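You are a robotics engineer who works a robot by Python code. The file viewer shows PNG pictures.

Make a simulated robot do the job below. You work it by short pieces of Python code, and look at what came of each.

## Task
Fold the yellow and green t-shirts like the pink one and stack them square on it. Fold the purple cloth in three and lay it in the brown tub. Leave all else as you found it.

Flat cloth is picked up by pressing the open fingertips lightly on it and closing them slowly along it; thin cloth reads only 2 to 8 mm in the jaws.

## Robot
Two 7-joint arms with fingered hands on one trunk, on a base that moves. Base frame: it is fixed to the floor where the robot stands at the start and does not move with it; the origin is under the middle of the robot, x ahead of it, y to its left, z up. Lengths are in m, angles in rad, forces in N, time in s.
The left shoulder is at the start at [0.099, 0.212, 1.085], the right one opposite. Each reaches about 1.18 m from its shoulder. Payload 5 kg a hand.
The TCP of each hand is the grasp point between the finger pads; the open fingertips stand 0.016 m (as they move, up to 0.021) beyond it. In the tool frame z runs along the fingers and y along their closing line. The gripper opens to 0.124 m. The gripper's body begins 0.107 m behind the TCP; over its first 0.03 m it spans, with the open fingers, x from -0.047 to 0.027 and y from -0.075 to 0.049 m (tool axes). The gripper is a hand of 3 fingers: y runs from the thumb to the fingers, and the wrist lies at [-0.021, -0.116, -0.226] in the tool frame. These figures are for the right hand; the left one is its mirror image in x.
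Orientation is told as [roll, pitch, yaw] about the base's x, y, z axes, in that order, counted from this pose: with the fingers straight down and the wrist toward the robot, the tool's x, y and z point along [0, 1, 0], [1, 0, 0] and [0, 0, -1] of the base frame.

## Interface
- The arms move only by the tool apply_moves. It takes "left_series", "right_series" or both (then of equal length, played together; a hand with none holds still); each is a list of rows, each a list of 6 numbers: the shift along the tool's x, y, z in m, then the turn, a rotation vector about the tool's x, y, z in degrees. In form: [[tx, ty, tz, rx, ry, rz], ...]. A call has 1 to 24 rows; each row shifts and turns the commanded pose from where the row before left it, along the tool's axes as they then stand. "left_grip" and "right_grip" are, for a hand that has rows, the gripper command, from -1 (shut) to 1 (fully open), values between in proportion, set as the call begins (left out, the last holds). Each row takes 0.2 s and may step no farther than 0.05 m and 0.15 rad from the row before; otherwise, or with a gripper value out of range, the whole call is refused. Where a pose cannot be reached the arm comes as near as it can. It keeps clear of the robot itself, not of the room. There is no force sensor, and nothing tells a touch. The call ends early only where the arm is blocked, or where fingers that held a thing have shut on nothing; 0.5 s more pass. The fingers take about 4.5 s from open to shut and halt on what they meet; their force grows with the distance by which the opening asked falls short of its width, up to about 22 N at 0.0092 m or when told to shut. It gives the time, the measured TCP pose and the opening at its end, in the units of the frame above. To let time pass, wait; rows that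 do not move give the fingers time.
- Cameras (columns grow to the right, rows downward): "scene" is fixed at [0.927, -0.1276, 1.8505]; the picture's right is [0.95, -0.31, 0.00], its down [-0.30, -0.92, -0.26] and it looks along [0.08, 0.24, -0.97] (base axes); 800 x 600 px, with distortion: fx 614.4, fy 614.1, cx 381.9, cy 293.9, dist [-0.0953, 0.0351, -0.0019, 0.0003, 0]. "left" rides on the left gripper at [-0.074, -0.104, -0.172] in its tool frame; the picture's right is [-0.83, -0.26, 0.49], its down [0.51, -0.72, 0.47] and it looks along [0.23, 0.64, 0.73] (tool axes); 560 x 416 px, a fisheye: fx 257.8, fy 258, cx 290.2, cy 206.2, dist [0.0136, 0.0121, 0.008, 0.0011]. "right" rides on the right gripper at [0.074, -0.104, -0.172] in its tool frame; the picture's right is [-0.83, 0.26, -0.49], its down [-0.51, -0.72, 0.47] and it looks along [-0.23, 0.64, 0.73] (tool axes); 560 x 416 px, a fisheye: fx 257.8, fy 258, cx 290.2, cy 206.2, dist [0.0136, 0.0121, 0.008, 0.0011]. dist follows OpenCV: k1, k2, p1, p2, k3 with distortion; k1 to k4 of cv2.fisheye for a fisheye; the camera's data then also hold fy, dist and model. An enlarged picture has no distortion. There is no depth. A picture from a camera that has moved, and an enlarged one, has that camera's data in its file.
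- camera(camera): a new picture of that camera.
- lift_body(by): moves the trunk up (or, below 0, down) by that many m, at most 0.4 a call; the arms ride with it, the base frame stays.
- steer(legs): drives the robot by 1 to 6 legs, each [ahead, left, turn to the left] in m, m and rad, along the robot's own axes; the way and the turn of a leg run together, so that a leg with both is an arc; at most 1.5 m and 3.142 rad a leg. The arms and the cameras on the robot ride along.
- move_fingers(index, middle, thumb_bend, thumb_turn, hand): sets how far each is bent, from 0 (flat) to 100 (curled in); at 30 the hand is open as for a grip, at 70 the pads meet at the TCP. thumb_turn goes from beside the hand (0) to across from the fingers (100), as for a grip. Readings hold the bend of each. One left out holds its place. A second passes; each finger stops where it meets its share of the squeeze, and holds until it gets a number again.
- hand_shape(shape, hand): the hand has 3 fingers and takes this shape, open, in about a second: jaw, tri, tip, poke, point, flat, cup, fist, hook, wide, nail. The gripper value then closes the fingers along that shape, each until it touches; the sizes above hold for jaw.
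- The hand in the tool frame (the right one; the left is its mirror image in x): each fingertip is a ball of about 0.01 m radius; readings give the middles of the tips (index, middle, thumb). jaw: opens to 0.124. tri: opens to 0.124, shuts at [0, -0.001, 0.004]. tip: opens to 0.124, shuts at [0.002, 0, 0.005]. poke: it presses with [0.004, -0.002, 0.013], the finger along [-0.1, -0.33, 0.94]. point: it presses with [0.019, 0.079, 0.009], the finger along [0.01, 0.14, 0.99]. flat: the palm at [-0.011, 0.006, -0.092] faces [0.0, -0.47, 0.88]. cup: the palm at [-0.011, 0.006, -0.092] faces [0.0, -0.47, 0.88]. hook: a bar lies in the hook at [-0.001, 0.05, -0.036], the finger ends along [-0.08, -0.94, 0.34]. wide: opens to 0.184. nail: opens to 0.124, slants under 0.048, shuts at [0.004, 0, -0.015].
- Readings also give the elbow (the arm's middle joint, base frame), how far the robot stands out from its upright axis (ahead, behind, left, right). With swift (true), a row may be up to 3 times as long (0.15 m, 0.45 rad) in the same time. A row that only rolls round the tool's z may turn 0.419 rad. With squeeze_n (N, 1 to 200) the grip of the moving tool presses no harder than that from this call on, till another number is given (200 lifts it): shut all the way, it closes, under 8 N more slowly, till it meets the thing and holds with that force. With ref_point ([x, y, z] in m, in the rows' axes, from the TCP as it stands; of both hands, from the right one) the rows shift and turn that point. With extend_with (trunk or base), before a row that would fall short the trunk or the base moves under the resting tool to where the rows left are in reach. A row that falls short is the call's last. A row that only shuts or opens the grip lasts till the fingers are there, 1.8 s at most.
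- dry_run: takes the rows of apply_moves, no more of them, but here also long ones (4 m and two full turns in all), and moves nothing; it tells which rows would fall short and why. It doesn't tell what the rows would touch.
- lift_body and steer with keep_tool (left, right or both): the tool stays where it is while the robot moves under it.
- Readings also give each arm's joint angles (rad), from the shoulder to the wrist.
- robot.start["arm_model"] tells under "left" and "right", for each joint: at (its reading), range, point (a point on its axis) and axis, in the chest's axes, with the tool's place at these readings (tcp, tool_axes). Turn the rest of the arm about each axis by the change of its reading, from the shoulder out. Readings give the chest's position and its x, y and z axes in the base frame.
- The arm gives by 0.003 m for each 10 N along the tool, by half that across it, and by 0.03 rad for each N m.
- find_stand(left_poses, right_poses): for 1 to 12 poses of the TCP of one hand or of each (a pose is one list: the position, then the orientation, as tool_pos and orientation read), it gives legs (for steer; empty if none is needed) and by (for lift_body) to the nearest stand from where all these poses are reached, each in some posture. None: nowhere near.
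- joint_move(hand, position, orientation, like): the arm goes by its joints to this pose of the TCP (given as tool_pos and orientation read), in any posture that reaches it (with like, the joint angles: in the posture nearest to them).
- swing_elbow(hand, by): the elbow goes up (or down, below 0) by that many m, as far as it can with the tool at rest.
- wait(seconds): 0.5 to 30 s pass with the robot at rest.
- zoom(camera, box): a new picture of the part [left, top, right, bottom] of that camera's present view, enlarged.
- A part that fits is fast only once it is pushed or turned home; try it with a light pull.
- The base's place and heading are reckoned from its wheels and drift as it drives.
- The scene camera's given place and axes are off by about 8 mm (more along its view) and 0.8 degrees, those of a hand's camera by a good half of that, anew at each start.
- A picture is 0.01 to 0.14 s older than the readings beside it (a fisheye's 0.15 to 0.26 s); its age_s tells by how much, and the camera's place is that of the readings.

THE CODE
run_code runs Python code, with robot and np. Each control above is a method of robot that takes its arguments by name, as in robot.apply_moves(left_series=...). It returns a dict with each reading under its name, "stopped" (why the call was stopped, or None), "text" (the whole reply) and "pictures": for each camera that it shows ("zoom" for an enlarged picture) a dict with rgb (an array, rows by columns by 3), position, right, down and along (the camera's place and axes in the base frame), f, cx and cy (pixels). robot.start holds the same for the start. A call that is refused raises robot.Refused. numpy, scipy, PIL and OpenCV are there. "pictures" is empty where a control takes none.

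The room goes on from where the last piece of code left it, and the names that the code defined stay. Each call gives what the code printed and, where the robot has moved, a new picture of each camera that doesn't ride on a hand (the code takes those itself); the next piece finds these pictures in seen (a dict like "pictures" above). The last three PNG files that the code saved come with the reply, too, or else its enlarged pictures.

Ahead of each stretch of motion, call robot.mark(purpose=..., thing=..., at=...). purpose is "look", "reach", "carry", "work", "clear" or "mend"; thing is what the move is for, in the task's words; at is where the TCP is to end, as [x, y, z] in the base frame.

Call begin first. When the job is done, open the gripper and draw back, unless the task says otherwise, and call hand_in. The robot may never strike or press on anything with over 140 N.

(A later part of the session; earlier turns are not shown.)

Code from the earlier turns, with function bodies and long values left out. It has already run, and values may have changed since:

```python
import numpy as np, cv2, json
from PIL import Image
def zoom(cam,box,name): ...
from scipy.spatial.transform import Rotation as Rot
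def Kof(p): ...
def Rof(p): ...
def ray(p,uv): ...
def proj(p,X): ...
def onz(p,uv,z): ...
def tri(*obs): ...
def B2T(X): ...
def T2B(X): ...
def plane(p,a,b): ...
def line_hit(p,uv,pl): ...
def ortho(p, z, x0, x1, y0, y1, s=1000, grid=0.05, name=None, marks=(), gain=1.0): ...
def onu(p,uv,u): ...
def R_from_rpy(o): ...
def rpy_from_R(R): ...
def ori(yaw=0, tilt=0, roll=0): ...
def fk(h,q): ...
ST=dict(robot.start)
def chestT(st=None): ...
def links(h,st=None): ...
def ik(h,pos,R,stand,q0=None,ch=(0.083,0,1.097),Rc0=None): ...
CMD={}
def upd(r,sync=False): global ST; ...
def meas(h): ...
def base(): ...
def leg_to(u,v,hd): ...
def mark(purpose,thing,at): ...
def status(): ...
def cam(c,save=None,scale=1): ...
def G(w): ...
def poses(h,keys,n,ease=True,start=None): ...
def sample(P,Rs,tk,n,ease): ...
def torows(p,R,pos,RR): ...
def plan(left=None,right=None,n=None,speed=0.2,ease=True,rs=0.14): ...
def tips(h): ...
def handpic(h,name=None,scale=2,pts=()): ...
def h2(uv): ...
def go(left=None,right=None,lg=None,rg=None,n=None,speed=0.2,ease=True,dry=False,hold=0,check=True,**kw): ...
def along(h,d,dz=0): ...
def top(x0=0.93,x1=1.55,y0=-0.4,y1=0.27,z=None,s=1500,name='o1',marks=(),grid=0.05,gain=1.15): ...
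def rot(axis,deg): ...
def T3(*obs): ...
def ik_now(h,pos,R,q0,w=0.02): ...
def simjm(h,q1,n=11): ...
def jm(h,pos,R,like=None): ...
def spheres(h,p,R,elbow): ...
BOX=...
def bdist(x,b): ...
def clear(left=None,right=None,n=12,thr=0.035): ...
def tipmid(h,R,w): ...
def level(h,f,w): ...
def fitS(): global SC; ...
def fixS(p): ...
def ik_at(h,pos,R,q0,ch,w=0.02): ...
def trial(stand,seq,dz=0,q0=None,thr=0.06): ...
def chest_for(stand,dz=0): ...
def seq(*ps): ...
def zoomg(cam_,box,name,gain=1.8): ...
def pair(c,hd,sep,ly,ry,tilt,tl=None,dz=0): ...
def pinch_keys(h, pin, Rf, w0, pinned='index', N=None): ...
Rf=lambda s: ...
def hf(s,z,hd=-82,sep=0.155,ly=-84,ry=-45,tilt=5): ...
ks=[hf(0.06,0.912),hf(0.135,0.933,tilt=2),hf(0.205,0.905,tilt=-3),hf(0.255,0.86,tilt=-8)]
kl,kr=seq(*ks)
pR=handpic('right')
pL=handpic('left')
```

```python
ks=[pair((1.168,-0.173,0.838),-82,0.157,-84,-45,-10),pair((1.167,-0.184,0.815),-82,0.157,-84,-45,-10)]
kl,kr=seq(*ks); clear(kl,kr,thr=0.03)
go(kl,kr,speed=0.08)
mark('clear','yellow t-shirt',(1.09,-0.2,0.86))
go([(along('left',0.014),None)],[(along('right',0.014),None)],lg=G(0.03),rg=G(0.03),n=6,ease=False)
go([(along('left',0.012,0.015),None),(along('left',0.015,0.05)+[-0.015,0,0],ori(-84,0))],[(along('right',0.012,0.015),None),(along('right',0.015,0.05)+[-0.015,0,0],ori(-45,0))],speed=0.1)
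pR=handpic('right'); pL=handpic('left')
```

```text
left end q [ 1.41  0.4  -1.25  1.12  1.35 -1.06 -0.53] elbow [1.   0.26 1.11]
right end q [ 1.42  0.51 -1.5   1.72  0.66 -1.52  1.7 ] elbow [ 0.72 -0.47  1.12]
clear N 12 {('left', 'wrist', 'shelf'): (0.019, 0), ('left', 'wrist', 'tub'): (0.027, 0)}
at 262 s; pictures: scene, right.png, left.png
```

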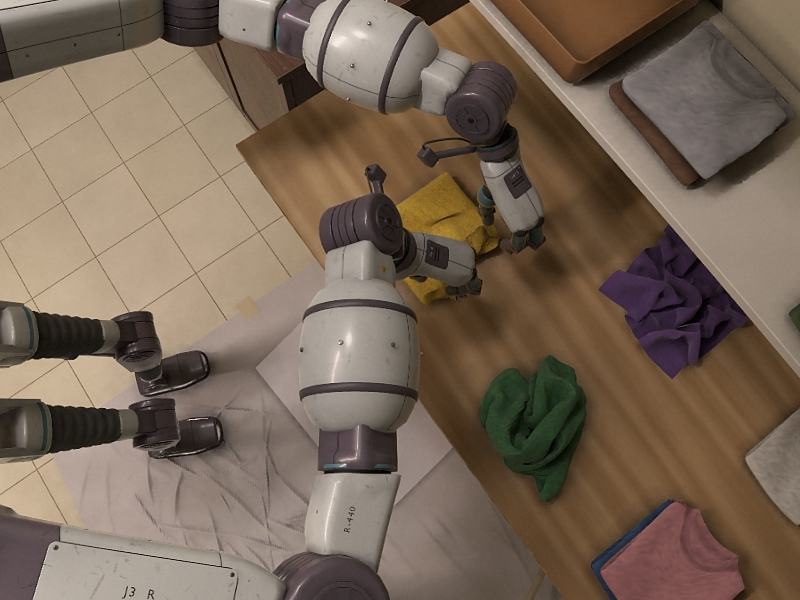

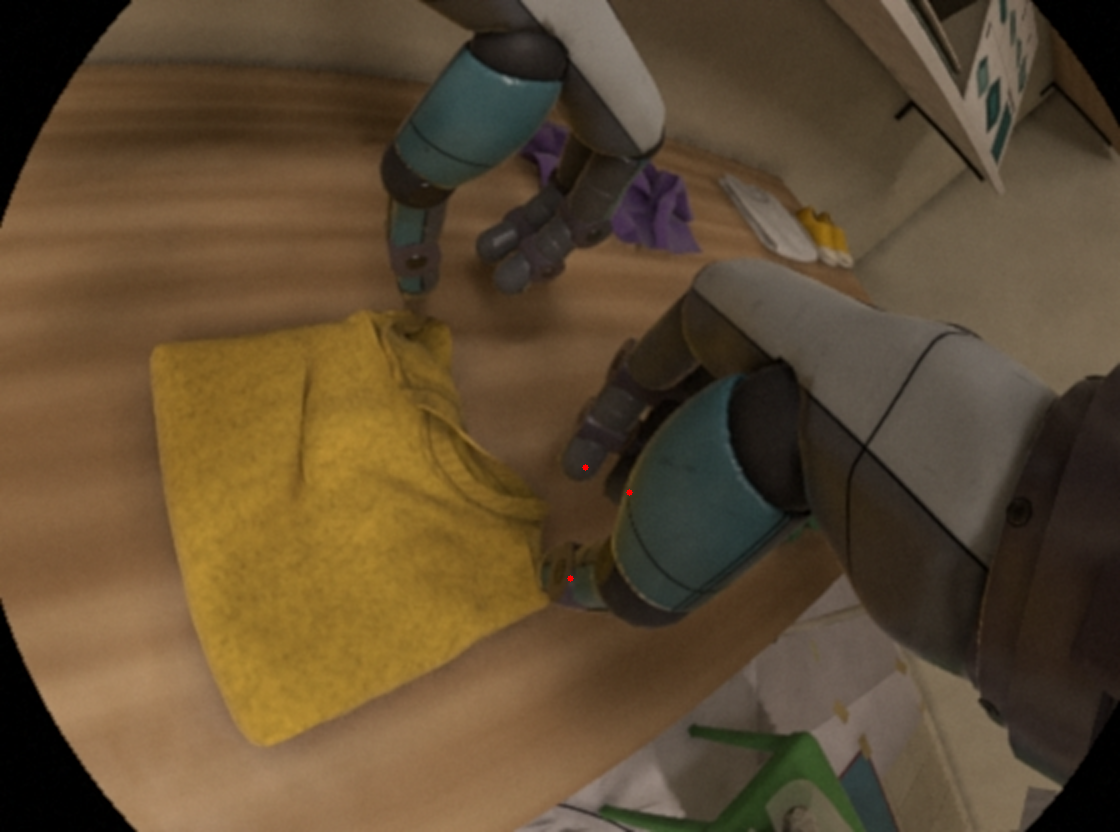

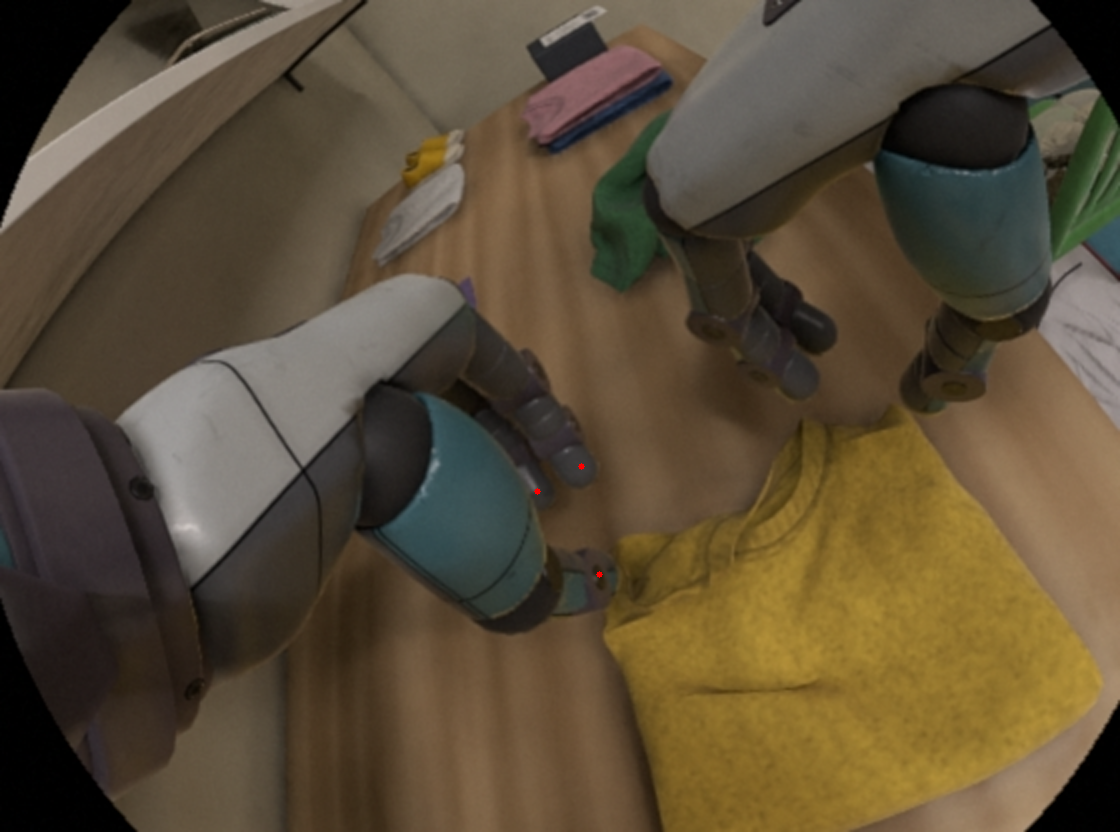

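```python
ortho(pR,0.795,1.0,1.3,-0.27,0.03,s=2600,name='o2',gain=1.3,grid=0.02)
print(T3((pR,h2((153,352))),(pL,h2((667,832)))),T3((pR,h2((262,745))),(pL,h2((1103,683)))))
for z in (0.785,0.795): print(B2T(onz(pR,h2([(152,355),(165,480),(200,620),(262,745),(400,685),(545,603),(350,318)]),z)).round(3)[:,:2].tolist())
def stk(u,z,ly,ry,tilt,tl=None,sep=0.14): return pair((u,-0.803,z),0,sep,ly,ry,tilt,tl=tl)
q0={'left':[1.3,0.3,-1.2,1.2,0.8,-1.0,0.3],'right':[1.0,0.5,-1.0,1.6,0.3,-1.0,0.8]}
for stand in [(0.61,-0.18,-38),(0.60,-0.22,-35)]:
    S=[stk(1.23,1.02,-30,8,15),stk(1.15,0.93,-30,8,22),stk(1.05,0.835,-30,8,35),stk(1.0,0.85,-30,8,35)]
    trial(stand,S,0.0,q0=q0,thr=0.06)
```

```text
(array([ 1.2628, -0.0525,  0.7696]), [0.0062, 0.0062]) (array([ 1.0531, -0.0633,  0.7939]), [0.0021, 0.0021])
[[1.251, -0.048], [1.179, -0.05], [1.111, -0.055], [1.052, -0.064], [1.057, -0.134], [1.069, -0.222], [1.262, -0.166]]
[[1.244, -0.05], [1.175, -0.052], [1.11, -0.056], [1.053, -0.065], [1.058, -0.132], [1.069, -0.217], [1.254, -0.163]]
stand (0.61, -0.18, -38) 0.0
0  | l e0.000 q2 0.27 q4 1.65 q6 -1.56 elb [ 1.15 -0.21  1.08] {} | r e0.001 q2 0.53 q4 1.30 q6 -1.07 elb [ 0.66 -0.77  1.09] {} (0.052, 'cam', 'cam')
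1  | l e0.000 q2 0.24 q4 1.72 q6 -1.54 elb [ 1.12 -0.2   1.02] {} | r e0.000 q2 0.64 q4 1.45 q6 -0.89 elb [ 0.56 -0.75  1.02] {} (0.062, 'cam', 'cam')
2  | l e0.000 q2 0.17 q4 1.66 q6 -1.56 elb [ 1.06 -0.2   0.96] {} | r e0.000 q2 0.60 q4 1.48 q6 -0.80 elb [ 0.47 -0.67  0.94] {'pole': (0.019, 'wrist')} (0.076, 'cam', 'cam')
3  | l e0.000 q2 0.11 q4 1.70 q6 -1.65 elb [ 1.04 -0.22  0.96] {} | r e0.000 q2 0.67 q4 1.57 q6 -0.81 elb [ 0.42 -0.67  0.95] {'pole': (0.01, 'wrist')} (0.076, 'cam', 'cam')
stand (0.6, -0.22, -35) 0.0
0  | l e0.000 q2 0.29 q4 1.71 q6 -1.55 elb [ 1.14 -0.21  1.07] {} | r e0.001 q2 0.61 q4 1.41 q6 -1.03 elb [ 0.65 -0.82  1.09] {} (0.052, 'cam', 'cam')
1  | l e0.000 q2 0.27 q4 1.78 q6 -1.53 elb [ 1.1  -0.2   1.01] {} | r e0.000 q2 0.73 q4 1.56 q6 -0.80 elb [ 0.54 -0.81  1.03] {'pole': (0.049, 'fore1')} (0.062, 'cam', 'cam')
2  | l e0.000 q2 0.20 q4 1.73 q6 -1.54 elb [ 1.05 -0.2   0.95] {} | r e0.000 q2 0.67 q4 1.59 q6 -0.67 elb [ 0.44 -0.72  0.95] {'pole': (0.019, 'wrist')} (0.076, 'cam', 'cam')
3  | l e0.000 q2 0.15 q4 1.78 q6 -1.63 elb [ 1.03 -0.21  0.94] {} | r e0.000 q2 0.74 q4 1.68 q6 -0.68 elb [ 0.39 -0.72  0.96] {'pole': (0.01, 'wrist')} (0.076, 'cam', 'cam')
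at 262 s; pictures: o2.png
```

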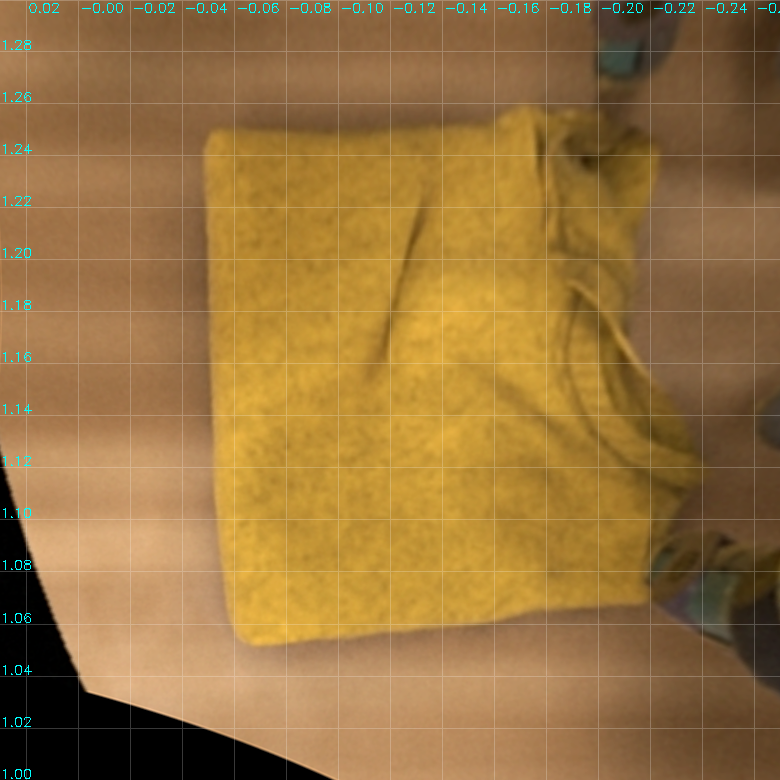

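```python
RL=ori(-94,5); RR=ori(-55,5)
kL=pinch_keys('left',(1.212,-0.088,0.7945),lambda s:RL,0.04); kR=pinch_keys('right',(1.104,-0.097,0.7945),lambda s:RR,0.04)
print(kL[0][0].round(3),kR[0][0].round(3),[ (kL[0][0]+t).round(3) for t in tipmid('left',RL,0.04)],[ (kR[0][0]+t).round(3) for t in tipmid('right',RR,0.04)])
kl=[((1.218,-0.12,0.865),ori(-88,3)),(kL[0][0]+[0,0,0.04],RL)]; kr=[((1.08,-0.135,0.865),ori(-48,3)),(kR[0][0]+[0,0,0.04],RR)]
clear(kl+[kL[0],kL[-1]],kr+[kR[0],kR[-1]],thr=0.04); go(kl+[kL[0]],kr+[kR[0]],dry=True)
for stand in [(0.61,-0.18,-38)]:
    S=[stk(1.23,1.02,-25,5,10,tl=25),stk(1.15,0.93,-25,3,15,tl=35),stk(1.05,0.835,-25,-5,25,tl=45),stk(1.01,0.85,-25,-8,25,tl=45)]
    trial(stand,S,0.0,q0=q0,thr=0.08)
```

```text
[ 1.223 -0.058  0.797] [ 1.079 -0.077  0.797] [array([ 1.212, -0.088,  0.794]), array([ 1.225, -0.029,  0.79 ])] [array([ 1.104, -0.097,  0.794]), array([ 1.062, -0.053,  0.79 ])]
left end q [ 1.23  0.64 -1.09  1.3   1.63 -0.96 -0.95] elbow [0.96 0.38 1.08]
right end q [ 1.37  0.26 -1.61  1.68  0.39 -1.81  2.02] elbow [ 0.77 -0.37  1.08]
clear N 12 {('left', 'wrist', 'shelf'): (0.035, 7), ('LR', 'cam', 'cam'): (0.029, 11)}
N 6 ['every row is in reach']
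stand (0.61, -0.18, -38) 0.0
0  | l e0.000 q2 0.25 q4 1.68 q6 -1.58 elb [ 1.14 -0.21  1.05] {} | r e0.001 q2 0.53 q4 1.29 q6 -1.12 elb [ 0.67 -0.78  1.1 ] {'shelf': (0.059, 'knuckle')} (0.057, 'cam', 'cam')
1  | l e0.000 q2 0.21 q4 1.70 q6 -1.57 elb [ 1.1 -0.2  1. ] {} | r e0.000 q2 0.67 q4 1.48 q6 -0.93 elb [ 0.57 -0.77  1.04] {'pole': (0.077, 'fore2')} (0.07, 'cam', 'cam')
2  | l e0.000 q2 0.11 q4 1.57 q6 -1.63 elb [ 1.03 -0.21  0.95] {} | r e0.000 q2 0.78 q4 1.63 q6 -0.56 elb [ 0.43 -0.72  1.  ] {'pole': (0.07, 'wrist'), 'printer': (0.065, 'knuckle')} (0.06, 'cam', 'cam')
3  | l e0.000 q2 0.08 q4 1.61 q6 -1.70 elb [ 1.02 -0.23  0.94] {} | r e0.000 q2 0.84 q4 1.74 q6 -0.56 elb [ 0.39 -0.72  1.  ] {'pole': (0.07, 'wrist')} (0.058, 'cam', 'cam')
at 262 s; pictures: scene
```

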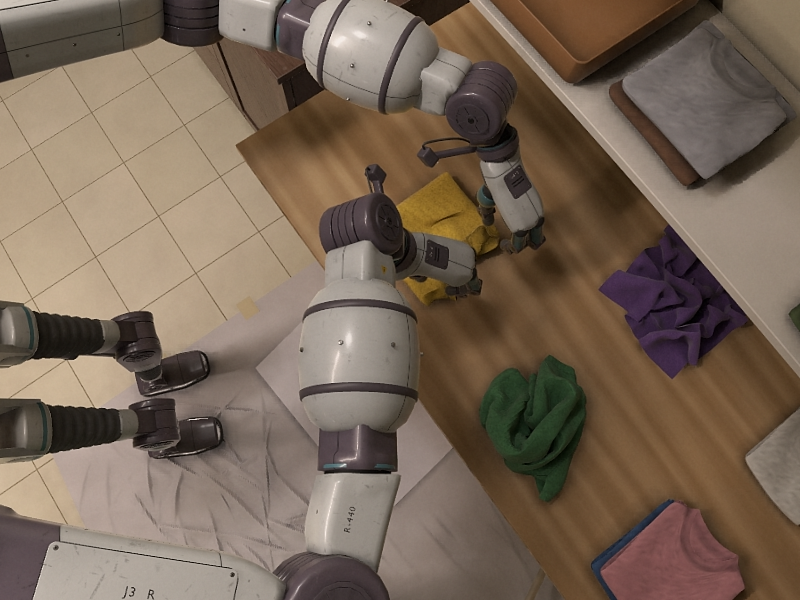

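```python
mark('reach','yellow t-shirt',kR[0][0])
kr[-1]=(kr[-1][0]+[0,0.004,0],RR)
go(kl,kr,lg=G(0.04),rg=G(0.04),speed=0.18)
pR=cam('right'); pL=cam('left')
a=ortho(pR,0.79,1.02,1.28,-0.16,0.02,s=2600,gain=1.4,grid=0.02,marks=np.r_[tips('right'),tips('left')])
b=ortho(pL,0.79,1.02,1.28,-0.16,0.02,s=2600,gain=1.4,grid=0.02,marks=np.r_[tips('right'),tips('left')])
Image.fromarray(np.hstack([a,b])).save('o2.png'); handpic('left')
```

```text
at 264 s; pictures: scene, o2.png, left.png
```

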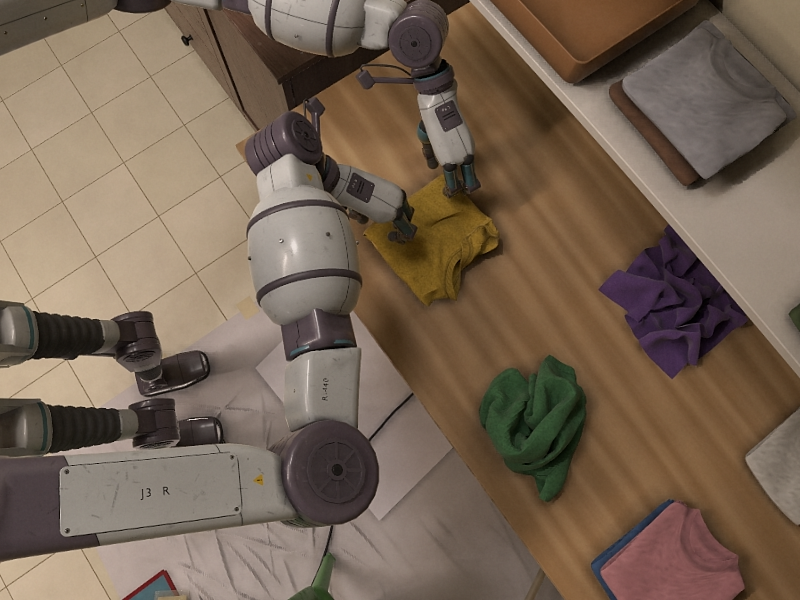

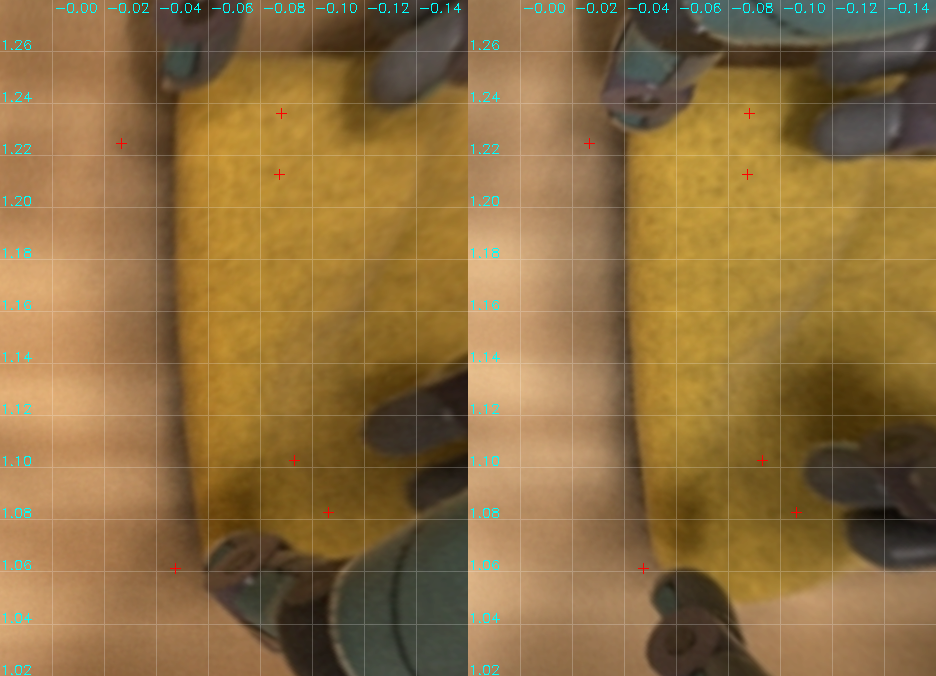

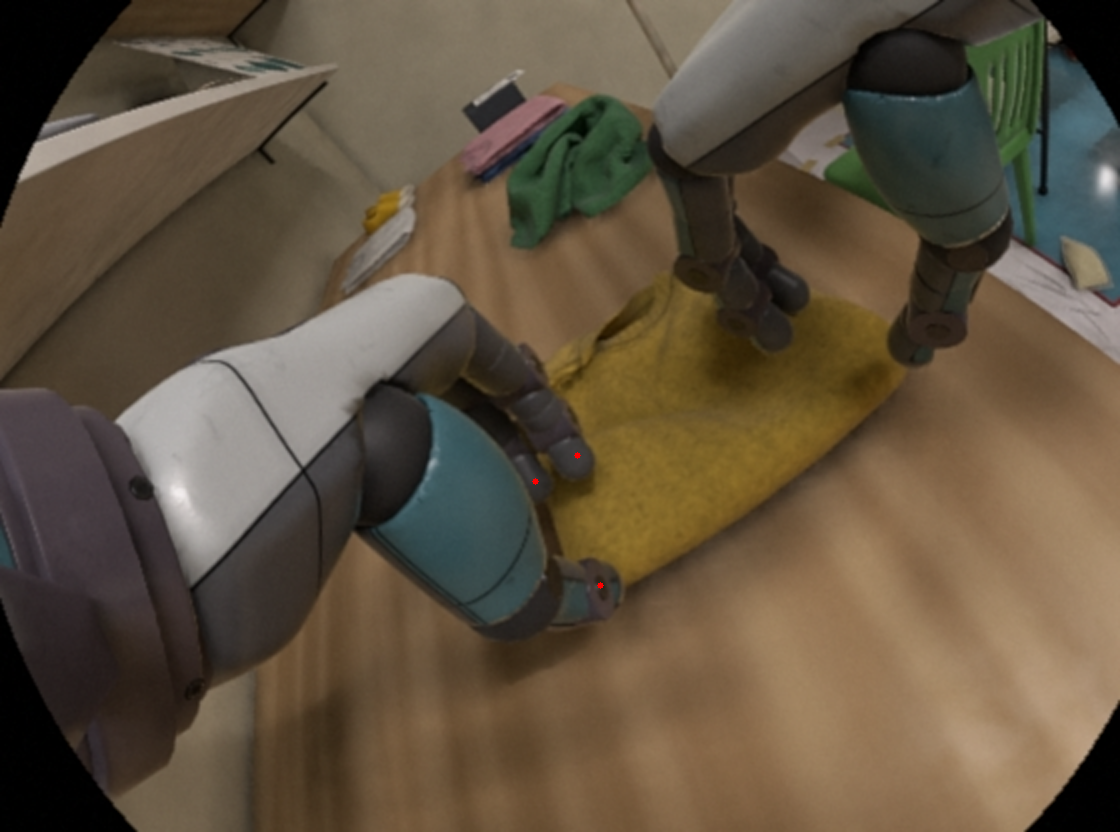

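```python
tf=lambda s: np.degrees(np.arcsin(0.0052/(0.06-0.04*s)))
kL=pinch_keys('left',(1.213,-0.087,0.7945),lambda s:ori(-94,tf(s)),0.04); kR=pinch_keys('right',(1.105,-0.094,0.7945),lambda s:ori(-55,tf(s)),0.04)
go([kL[0]],[kR[0]],n=4)
print(tips('left').round(4),tips('right').round(4))
go(kL[1:],kR[1:],lg=-1,rg=-1,n=7,ease=False,hold=3)
print(tips('left').round(4),tips('right').round(4),ST['left_opening'] if 'left_opening' in ST else [k for k in ST])
mark('carry','yellow t-shirt',(1.05,-0.873,0.835))
ks=[pair((1.155,-0.085,0.83),-87,0.135,-92,-53,15),pair((1.145,-0.105,0.885),-84,0.137,-86,-47,15)]
kl,kr=seq(*ks); print(CMD['left'][0],CMD['right'][0]); clear(kl,kr,thr=0.04)
go(kl,kr,speed=0.1)
pR=handpic('right'); pL=handpic('left'); status()
```

```text
[[ 1.2144 -0.0841  0.7955]
 [ 1.2384 -0.0867  0.7964]
 [ 1.2259 -0.0254  0.7909]] [[ 1.1045 -0.0945  0.7978]
 [ 1.0852 -0.1076  0.7977]
 [ 1.063  -0.0488  0.7929]]
[[ 1.2143 -0.0848  0.7961]
 [ 1.2374 -0.0853  0.7943]
 [ 1.2228 -0.0627  0.7909]] [[ 1.1041 -0.0912  0.7976]
 [ 1.0843 -0.1059  0.7976]
 [ 1.0844 -0.0773  0.792 ]] ['stopped', 'text', 't', 'left_tool_pos', 'left_orientation', 'left_gripper_width', 'left_shape', 'left_bend', 'left_fingertips', 'left_joint angles', 'left_elbow', 'right_tool_pos', 'right_orientation', 'right_gripper_width', 'right_shape', 'right_bend', 'right_fingertips', 'right_joint angles', 'right_elbow', 'trunk travel left (down, up)', 'robot x, y, heading', 'stands out', 'chest position', 'chest axes', 'pictures', 'arm_model', "left joints allow a turn about the tool's z of", "right joints allow a turn about the tool's z of", 'right hand out of reach, approached as far as the arm can']
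[ 1.2227 -0.0768  0.7965] [ 1.0914 -0.0902  0.7965]
left end q [ 1.2   0.72 -1.02  1.49  1.64 -0.82 -0.76] elbow [0.95 0.42 1.09]
right end q [ 1.48  0.33 -1.66  1.89  0.3  -1.9   1.96] elbow [ 0.78 -0.41  1.13]
clear N 12 {}
t 270.2 base [  0.449   0.064 -20.054] chest [0.4745 0.0544 1.3242]
left tcp [ 1.2122 -0.0981  0.8844] err [-0.0009 -0.0003 -0.0006] rot err [-0.002 -0.001 -0.006] w 0.0 elbow [0.95 0.42 1.09] q [ 1.2   0.72 -1.02  1.5   1.64 -0.82 -0.76] bend [69.0, 70.0, 69.0, 100.0]
right tcp [ 1.0762 -0.1125  0.886 ] err [-0.0007 -0.0004  0.001 ] rot err [-0.001 -0.004  0.005] w 0.0 elbow [ 0.78 -0.41  1.13] q [ 1.49  0.33 -1.67  1.9   0.3  -1.9   1.97] bend [70.0, 70.0, 69.0, 100.0]
at 270 s; pictures: scene, right.png, left.png
```

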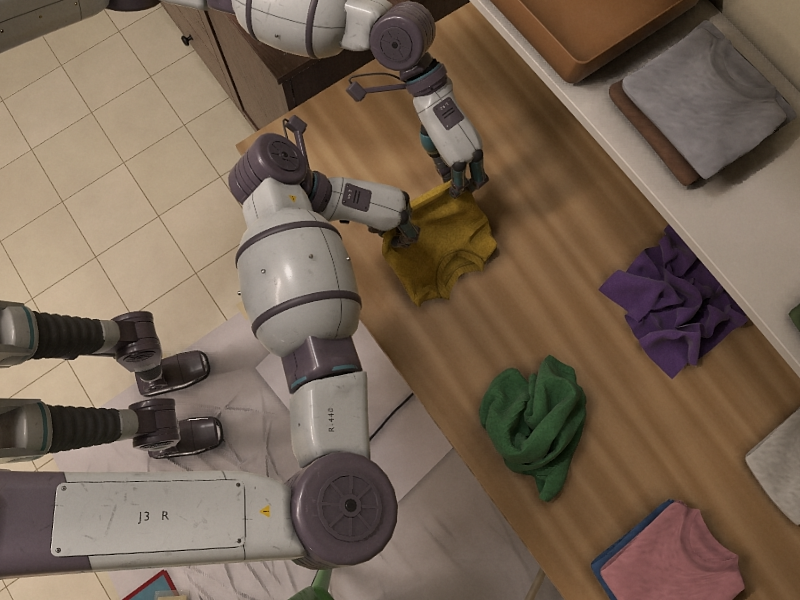

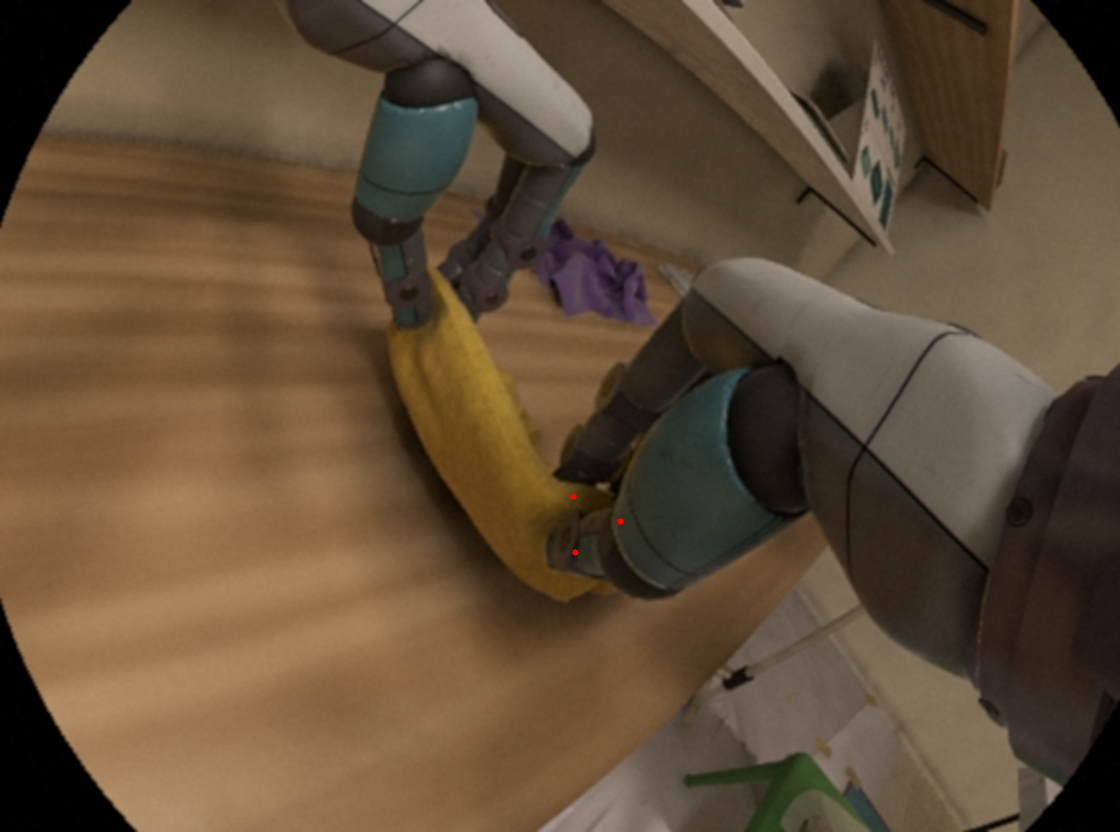

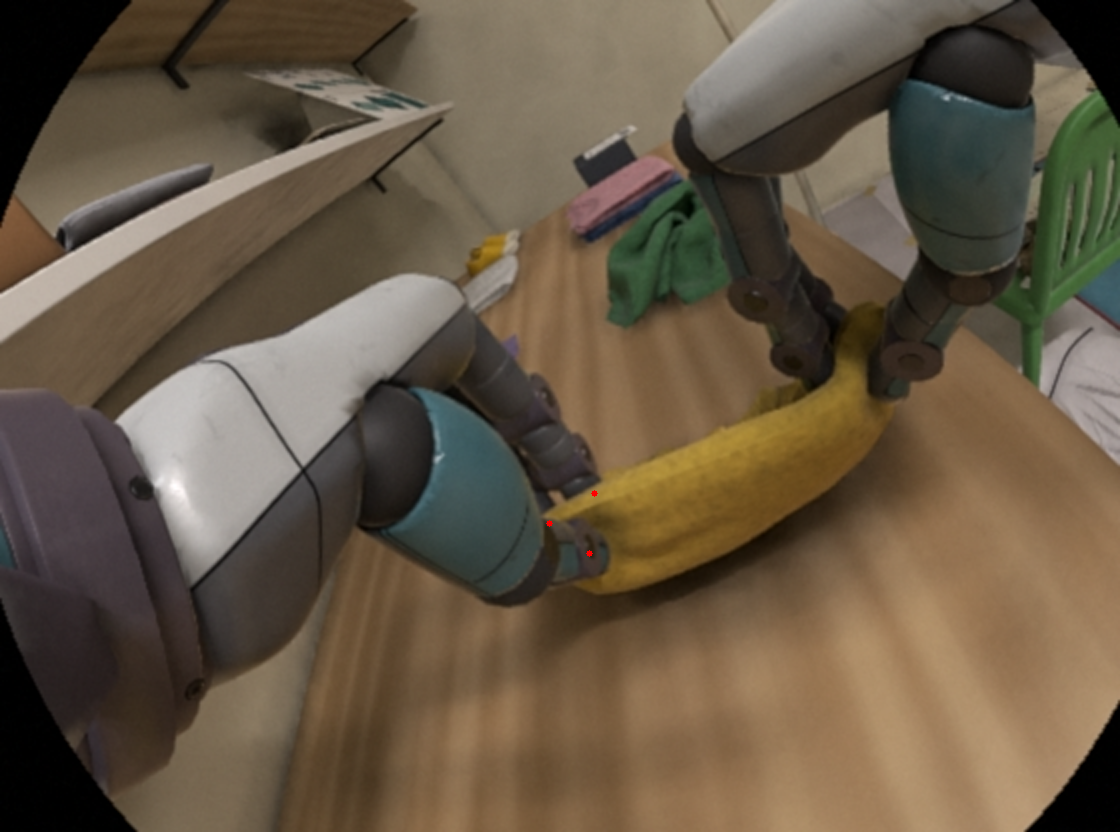

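```python
def rel_to_now(kp,stand):
    # pose wanted at 'stand' -> the same pose relative to the robot at the present stand
    u0,v0,a0=base(); a1=np.radians(stand[2]); Q=Rot.from_euler('z',a0-a1).as_matrix()
    return tuple((Q@(p-np.array([stand[0],stand[1],0]))+np.array([u0,v0,0]),Q@R) for p,R in kp)
STK=(0.61,-0.18,-38)
end=rel_to_now(stk(1.19,1.035,-25,5,10,tl=22,sep=0.137),STK); print([e[0].round(3) for e in end])
ks=[pair((1.135,-0.15,0.965),-72,0.137,-78,-40,13),pair((1.14,-0.22,1.02),-35,0.137,-50,-12,12,tl=16),end]
kl,kr=seq(*ks); clear(kl,kr,thr=0.05); go(kl,kr,dry=True)
```

```text
[array([ 1.171, -0.285,  1.035]), array([ 1.214, -0.416,  1.035])]
left end q [ 1.26  0.2  -1.05  1.72 -0.07 -1.67  1.17] elbow [0.95 0.17 1.05]
right end q [ 1.76  0.81 -1.51  1.41  1.64 -0.7  -0.22] elbow [ 0.65 -0.57  1.27]
clear N 15 {('LR', 'cam', 'cam'): (0.04, 11)}
N 15 ['every row is in reach']
at 270 s; pictures: scene
```

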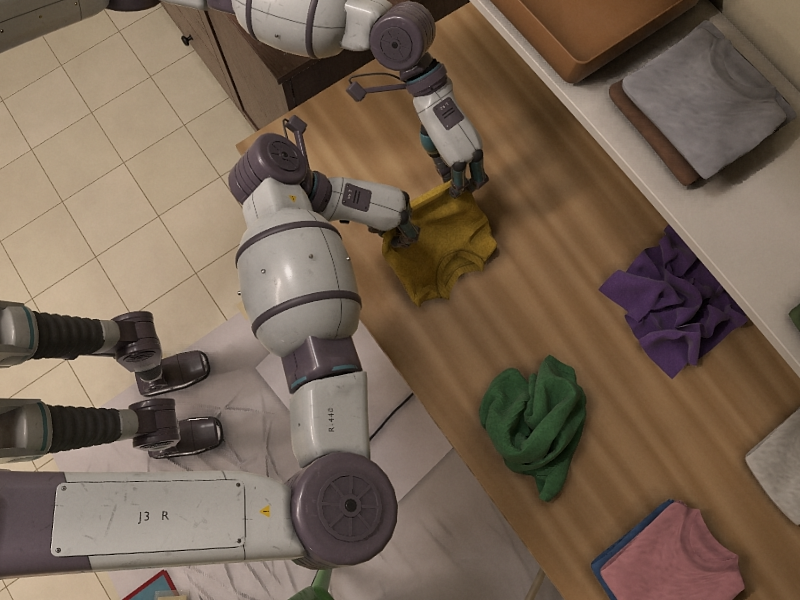

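```python
go(kl,kr,speed=0.16)
status(); pR=handpic('right'); pL=handpic('left'); zS=zoomg('scene',[480,230,680,400],'z1',1.4)
```

```text
t 274.5 base [  0.449   0.064 -20.054] chest [0.4746 0.0549 1.3238]
left tcp [ 1.1708 -0.2852  1.0341] err [-0.0006  0.0001 -0.0009] rot err [-0.003  0.    -0.003] w 0.0 elbow [0.97 0.18 1.06] q [ 1.3   0.22 -1.1   1.73 -0.02 -1.67  1.22] bend [70.0, 69.0, 70.0, 100.0]
right tcp [ 1.2142 -0.4147  1.0362] err [0.0007 0.0009 0.0012] rot err [ 0.002 -0.001  0.006] w 0.0 elbow [ 0.65 -0.57  1.28] q [ 1.82  0.8  -1.6   1.4   1.71 -0.66 -0.24] bend [69.0, 71.0, 69.0, 100.0]
at 275 s; pictures: scene, right.png, left.png, z1.png
```

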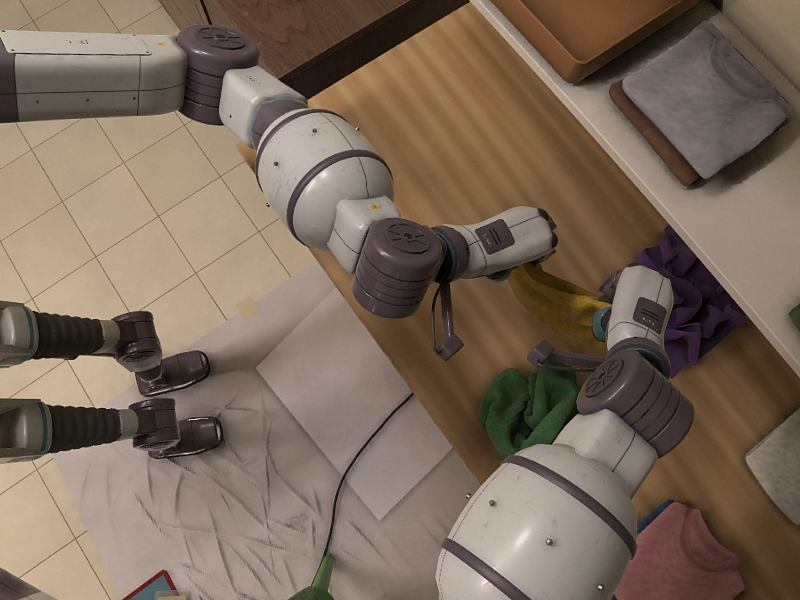

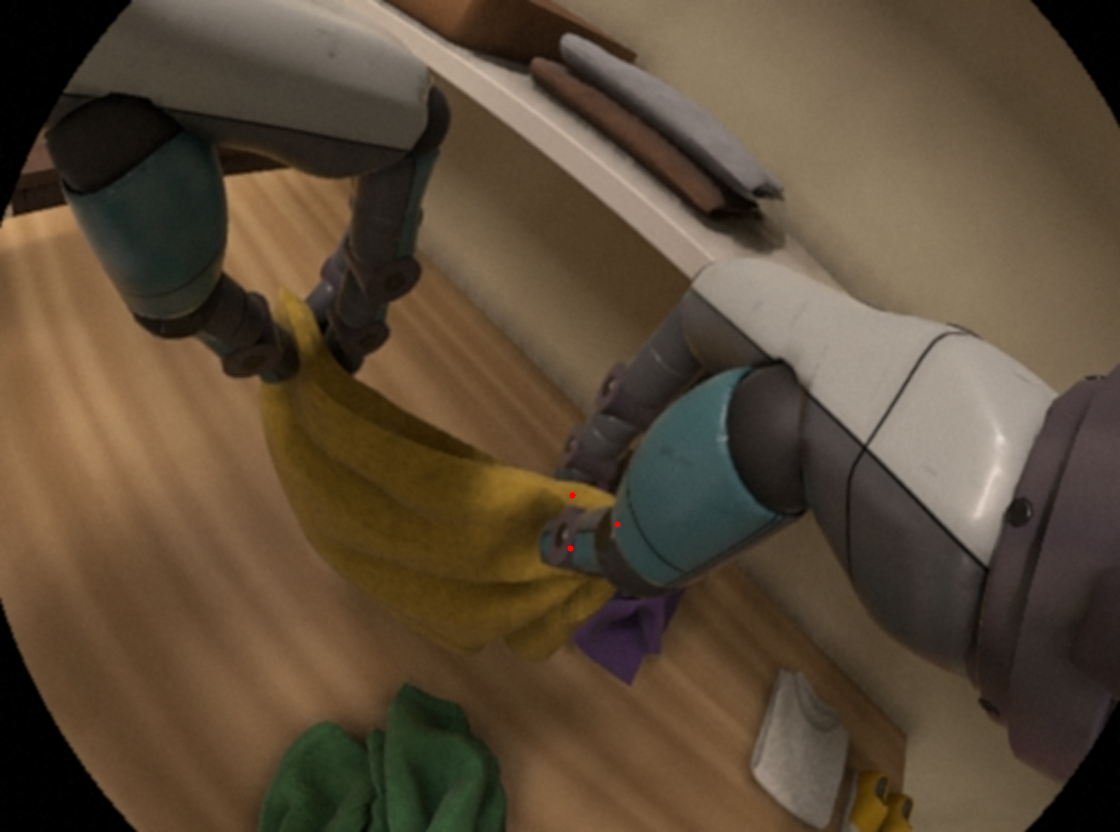

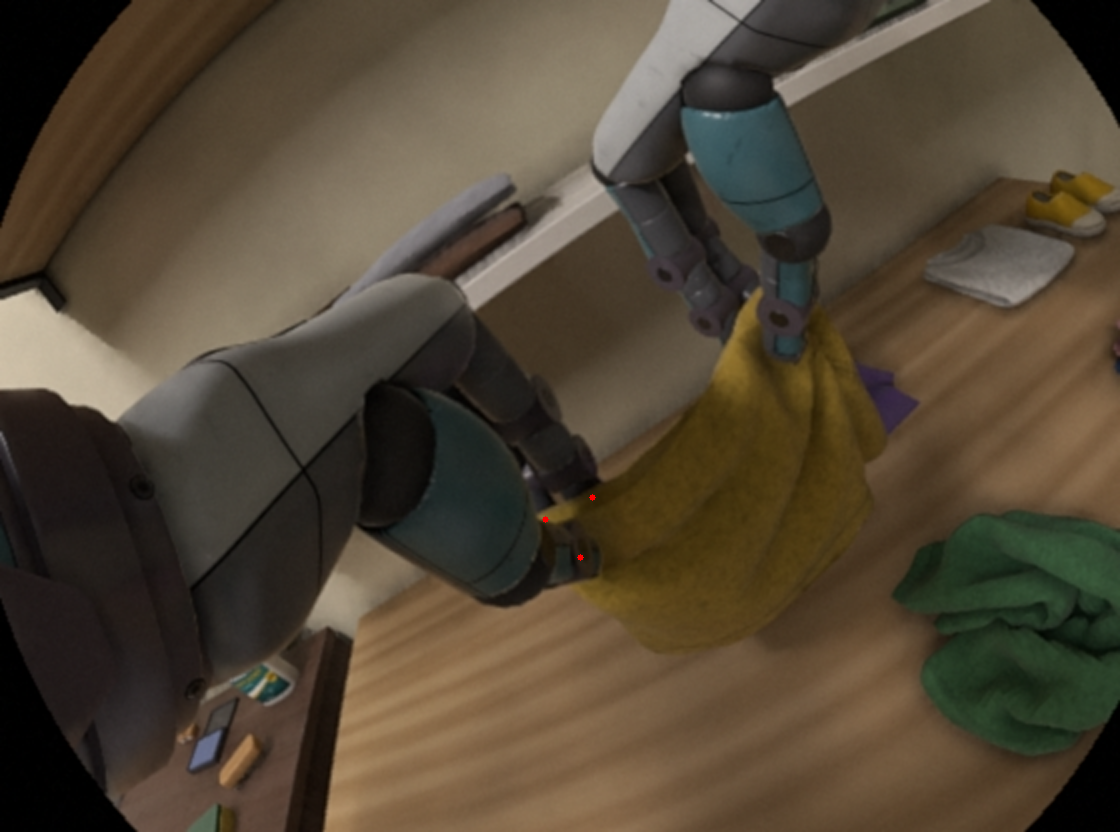

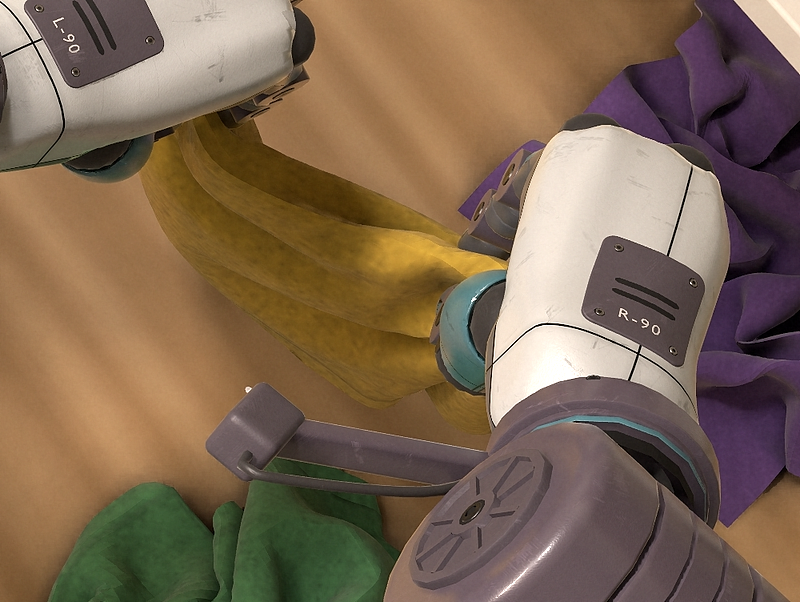

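```python
end=rel_to_now(stk(1.19,1.035,-22,8,10,tl=22,sep=0.15),STK)
go([end[0]],[end[1]],n=3)
upd(robot.swing_elbow(hand='right',by=-0.22),False); status()
pR=handpic('right'); pL=handpic('left'); zS=zoomg('scene',[480,230,680,400],'z1',1.4)
```

```text
t 278.6 base [  0.449   0.064 -20.054] chest [0.474  0.0544 1.3252]
left tcp [ 1.1687 -0.2803  1.0343] err [-0.0006 -0.0012 -0.0007] rot err [-0.007 -0.001 -0.006] w 0.0 elbow [0.96 0.18 1.06] q [ 1.3   0.21 -1.1   1.72 -0.05 -1.72  1.25] bend [70.0, 69.0, 70.0, 100.0]
right tcp [ 1.2158 -0.4213  1.0345] err [ 0.0002  0.0005 -0.0005] rot err [0.007 0.001 0.   ] w 0.0 elbow [ 0.69 -0.45  1.06] q [ 1.19  0.45 -0.38  1.36  1.06 -1.32 -0.48] bend [69.0, 71.0, 69.0, 100.0]
at 279 s; pictures: scene, right.png, left.png, z1.png
```

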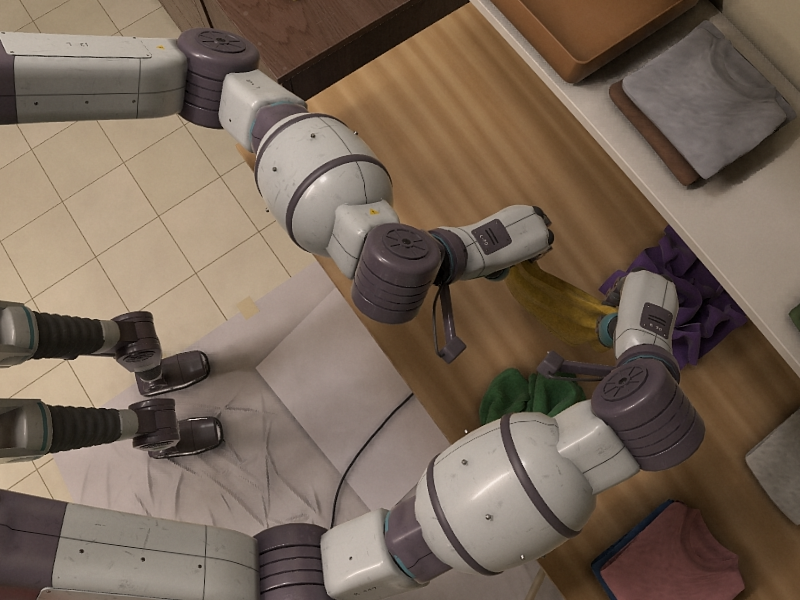

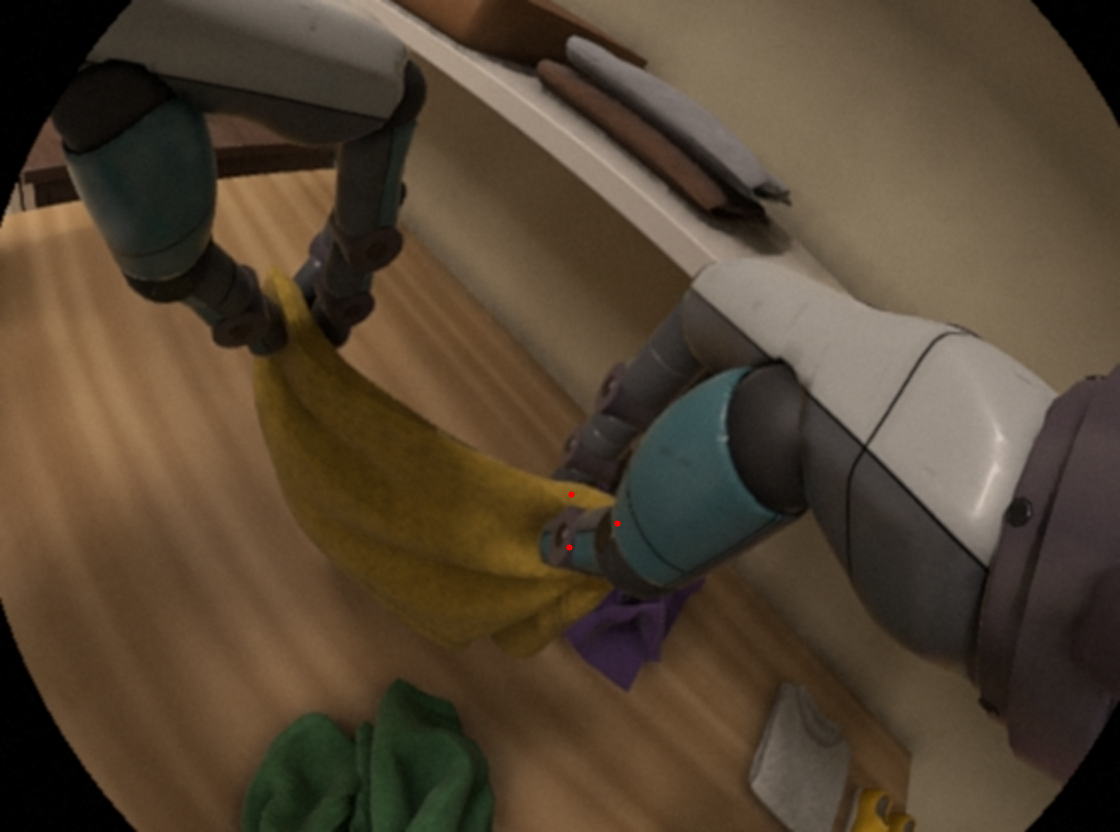

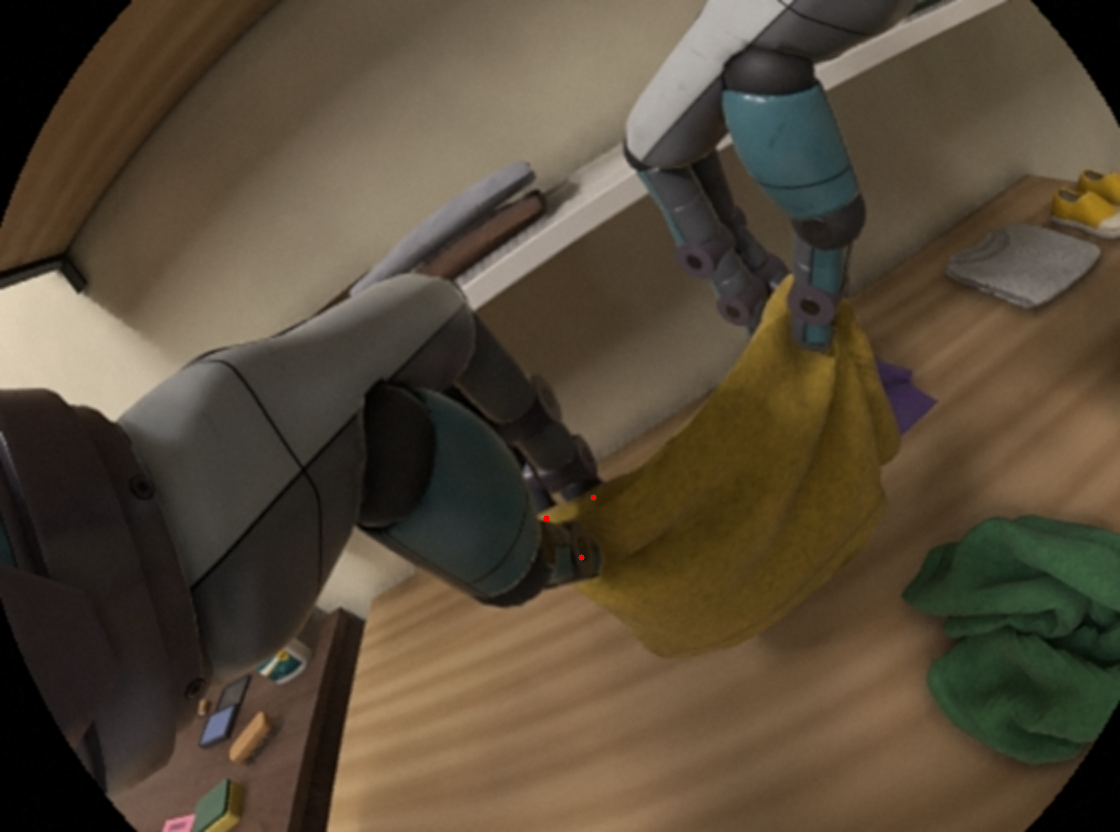

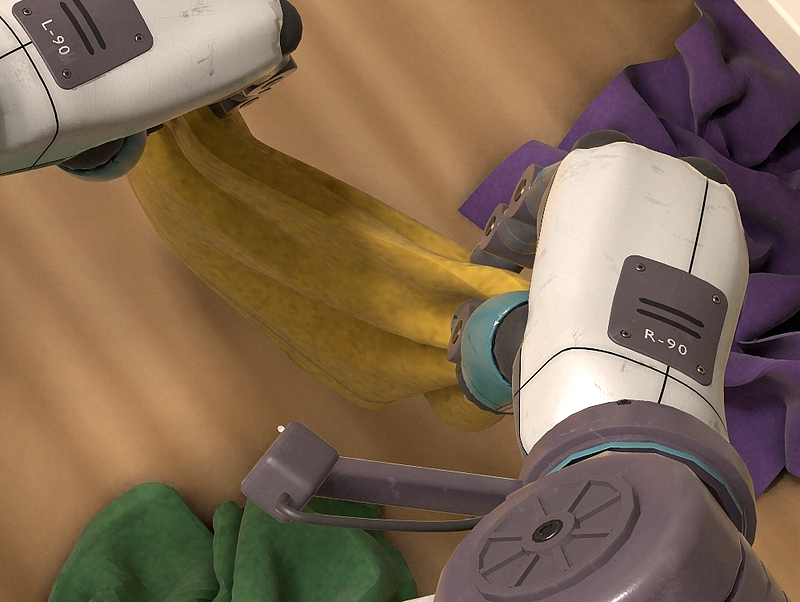

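```python
def drive_clear(stand,thr=0.06,n=8):
    u0,v0,a0=base(); S={h:spheres(h,*meas(h),B2T(ST[h+'_elbow'])) for h in('left','right')}; res={}
    leg=leg_to(*stand)
    for s in np.linspace(0,1,n+1):
        th=leg[2]*s
        if abs(leg[2])>1e-4: d=np.array([[np.sin(th),-(1-np.cos(th))],[1-np.cos(th),np.sin(th)]])@np.array(leg[:2])/leg[2]
        else: d=np.array(leg[:2])*s
        o=np.array([u0,v0,0])+Rot.from_euler('z',a0).apply([d[0],d[1],0]); Q=Rot.from_euler('z',th).as_matrix()
        for h in S:
            for nme,c,r in S[h]+[('tcp',meas(h)[0],0.02)]:
                c=o+Q@(c-np.array([u0,v0,0]))
                for bn,b in BOX.items():
                    dd=bdist(c,b)-r
                    if dd<res.get((h,nme,bn),(thr,))[0]: res[(h,nme,bn)]=(round(float(dd),3),round(s,2))
    print('drive',np.round(leg,3),res); return res
res=drive_clear(STK,thr=0.09)
if not res or min(v[0] for v in res.values())>0.04:
    mark('carry','yellow t-shirt',(1.19,-0.878,1.035))
    upd(robot.steer(legs=[leg_to(*STK)]),True); status(); pR=handpic('right'); pL=handpic('left')
```

```text
drive [ 0.26  -0.135 -0.313] {('right', 'knuckle', 'shelf'): (0.067, np.float64(0.25))}
t 281.5 base [  0.609  -0.179 -37.987] chest [ 0.6307 -0.1967  1.3248]
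left tcp [ 1.1828 -0.7343  1.0343] err [0. 0. 0.] rot err [0. 0. 0.] w 0.0 elbow [ 1.13 -0.24  1.06] q [ 1.3   0.21 -1.1   1.72 -0.05 -1.73  1.25] bend [70.0, 69.0, 70.0, 100.0]
right tcp [ 1.1835 -0.8833  1.0354] err [0. 0. 0.] rot err [0. 0. 0.] w 0.0 elbow [ 0.67 -0.75  1.06] q [ 1.19  0.45 -0.38  1.36  1.06 -1.32 -0.48] bend [69.0, 71.0, 69.0, 100.0]
at 282 s; pictures: scene, right.png, left.png
```

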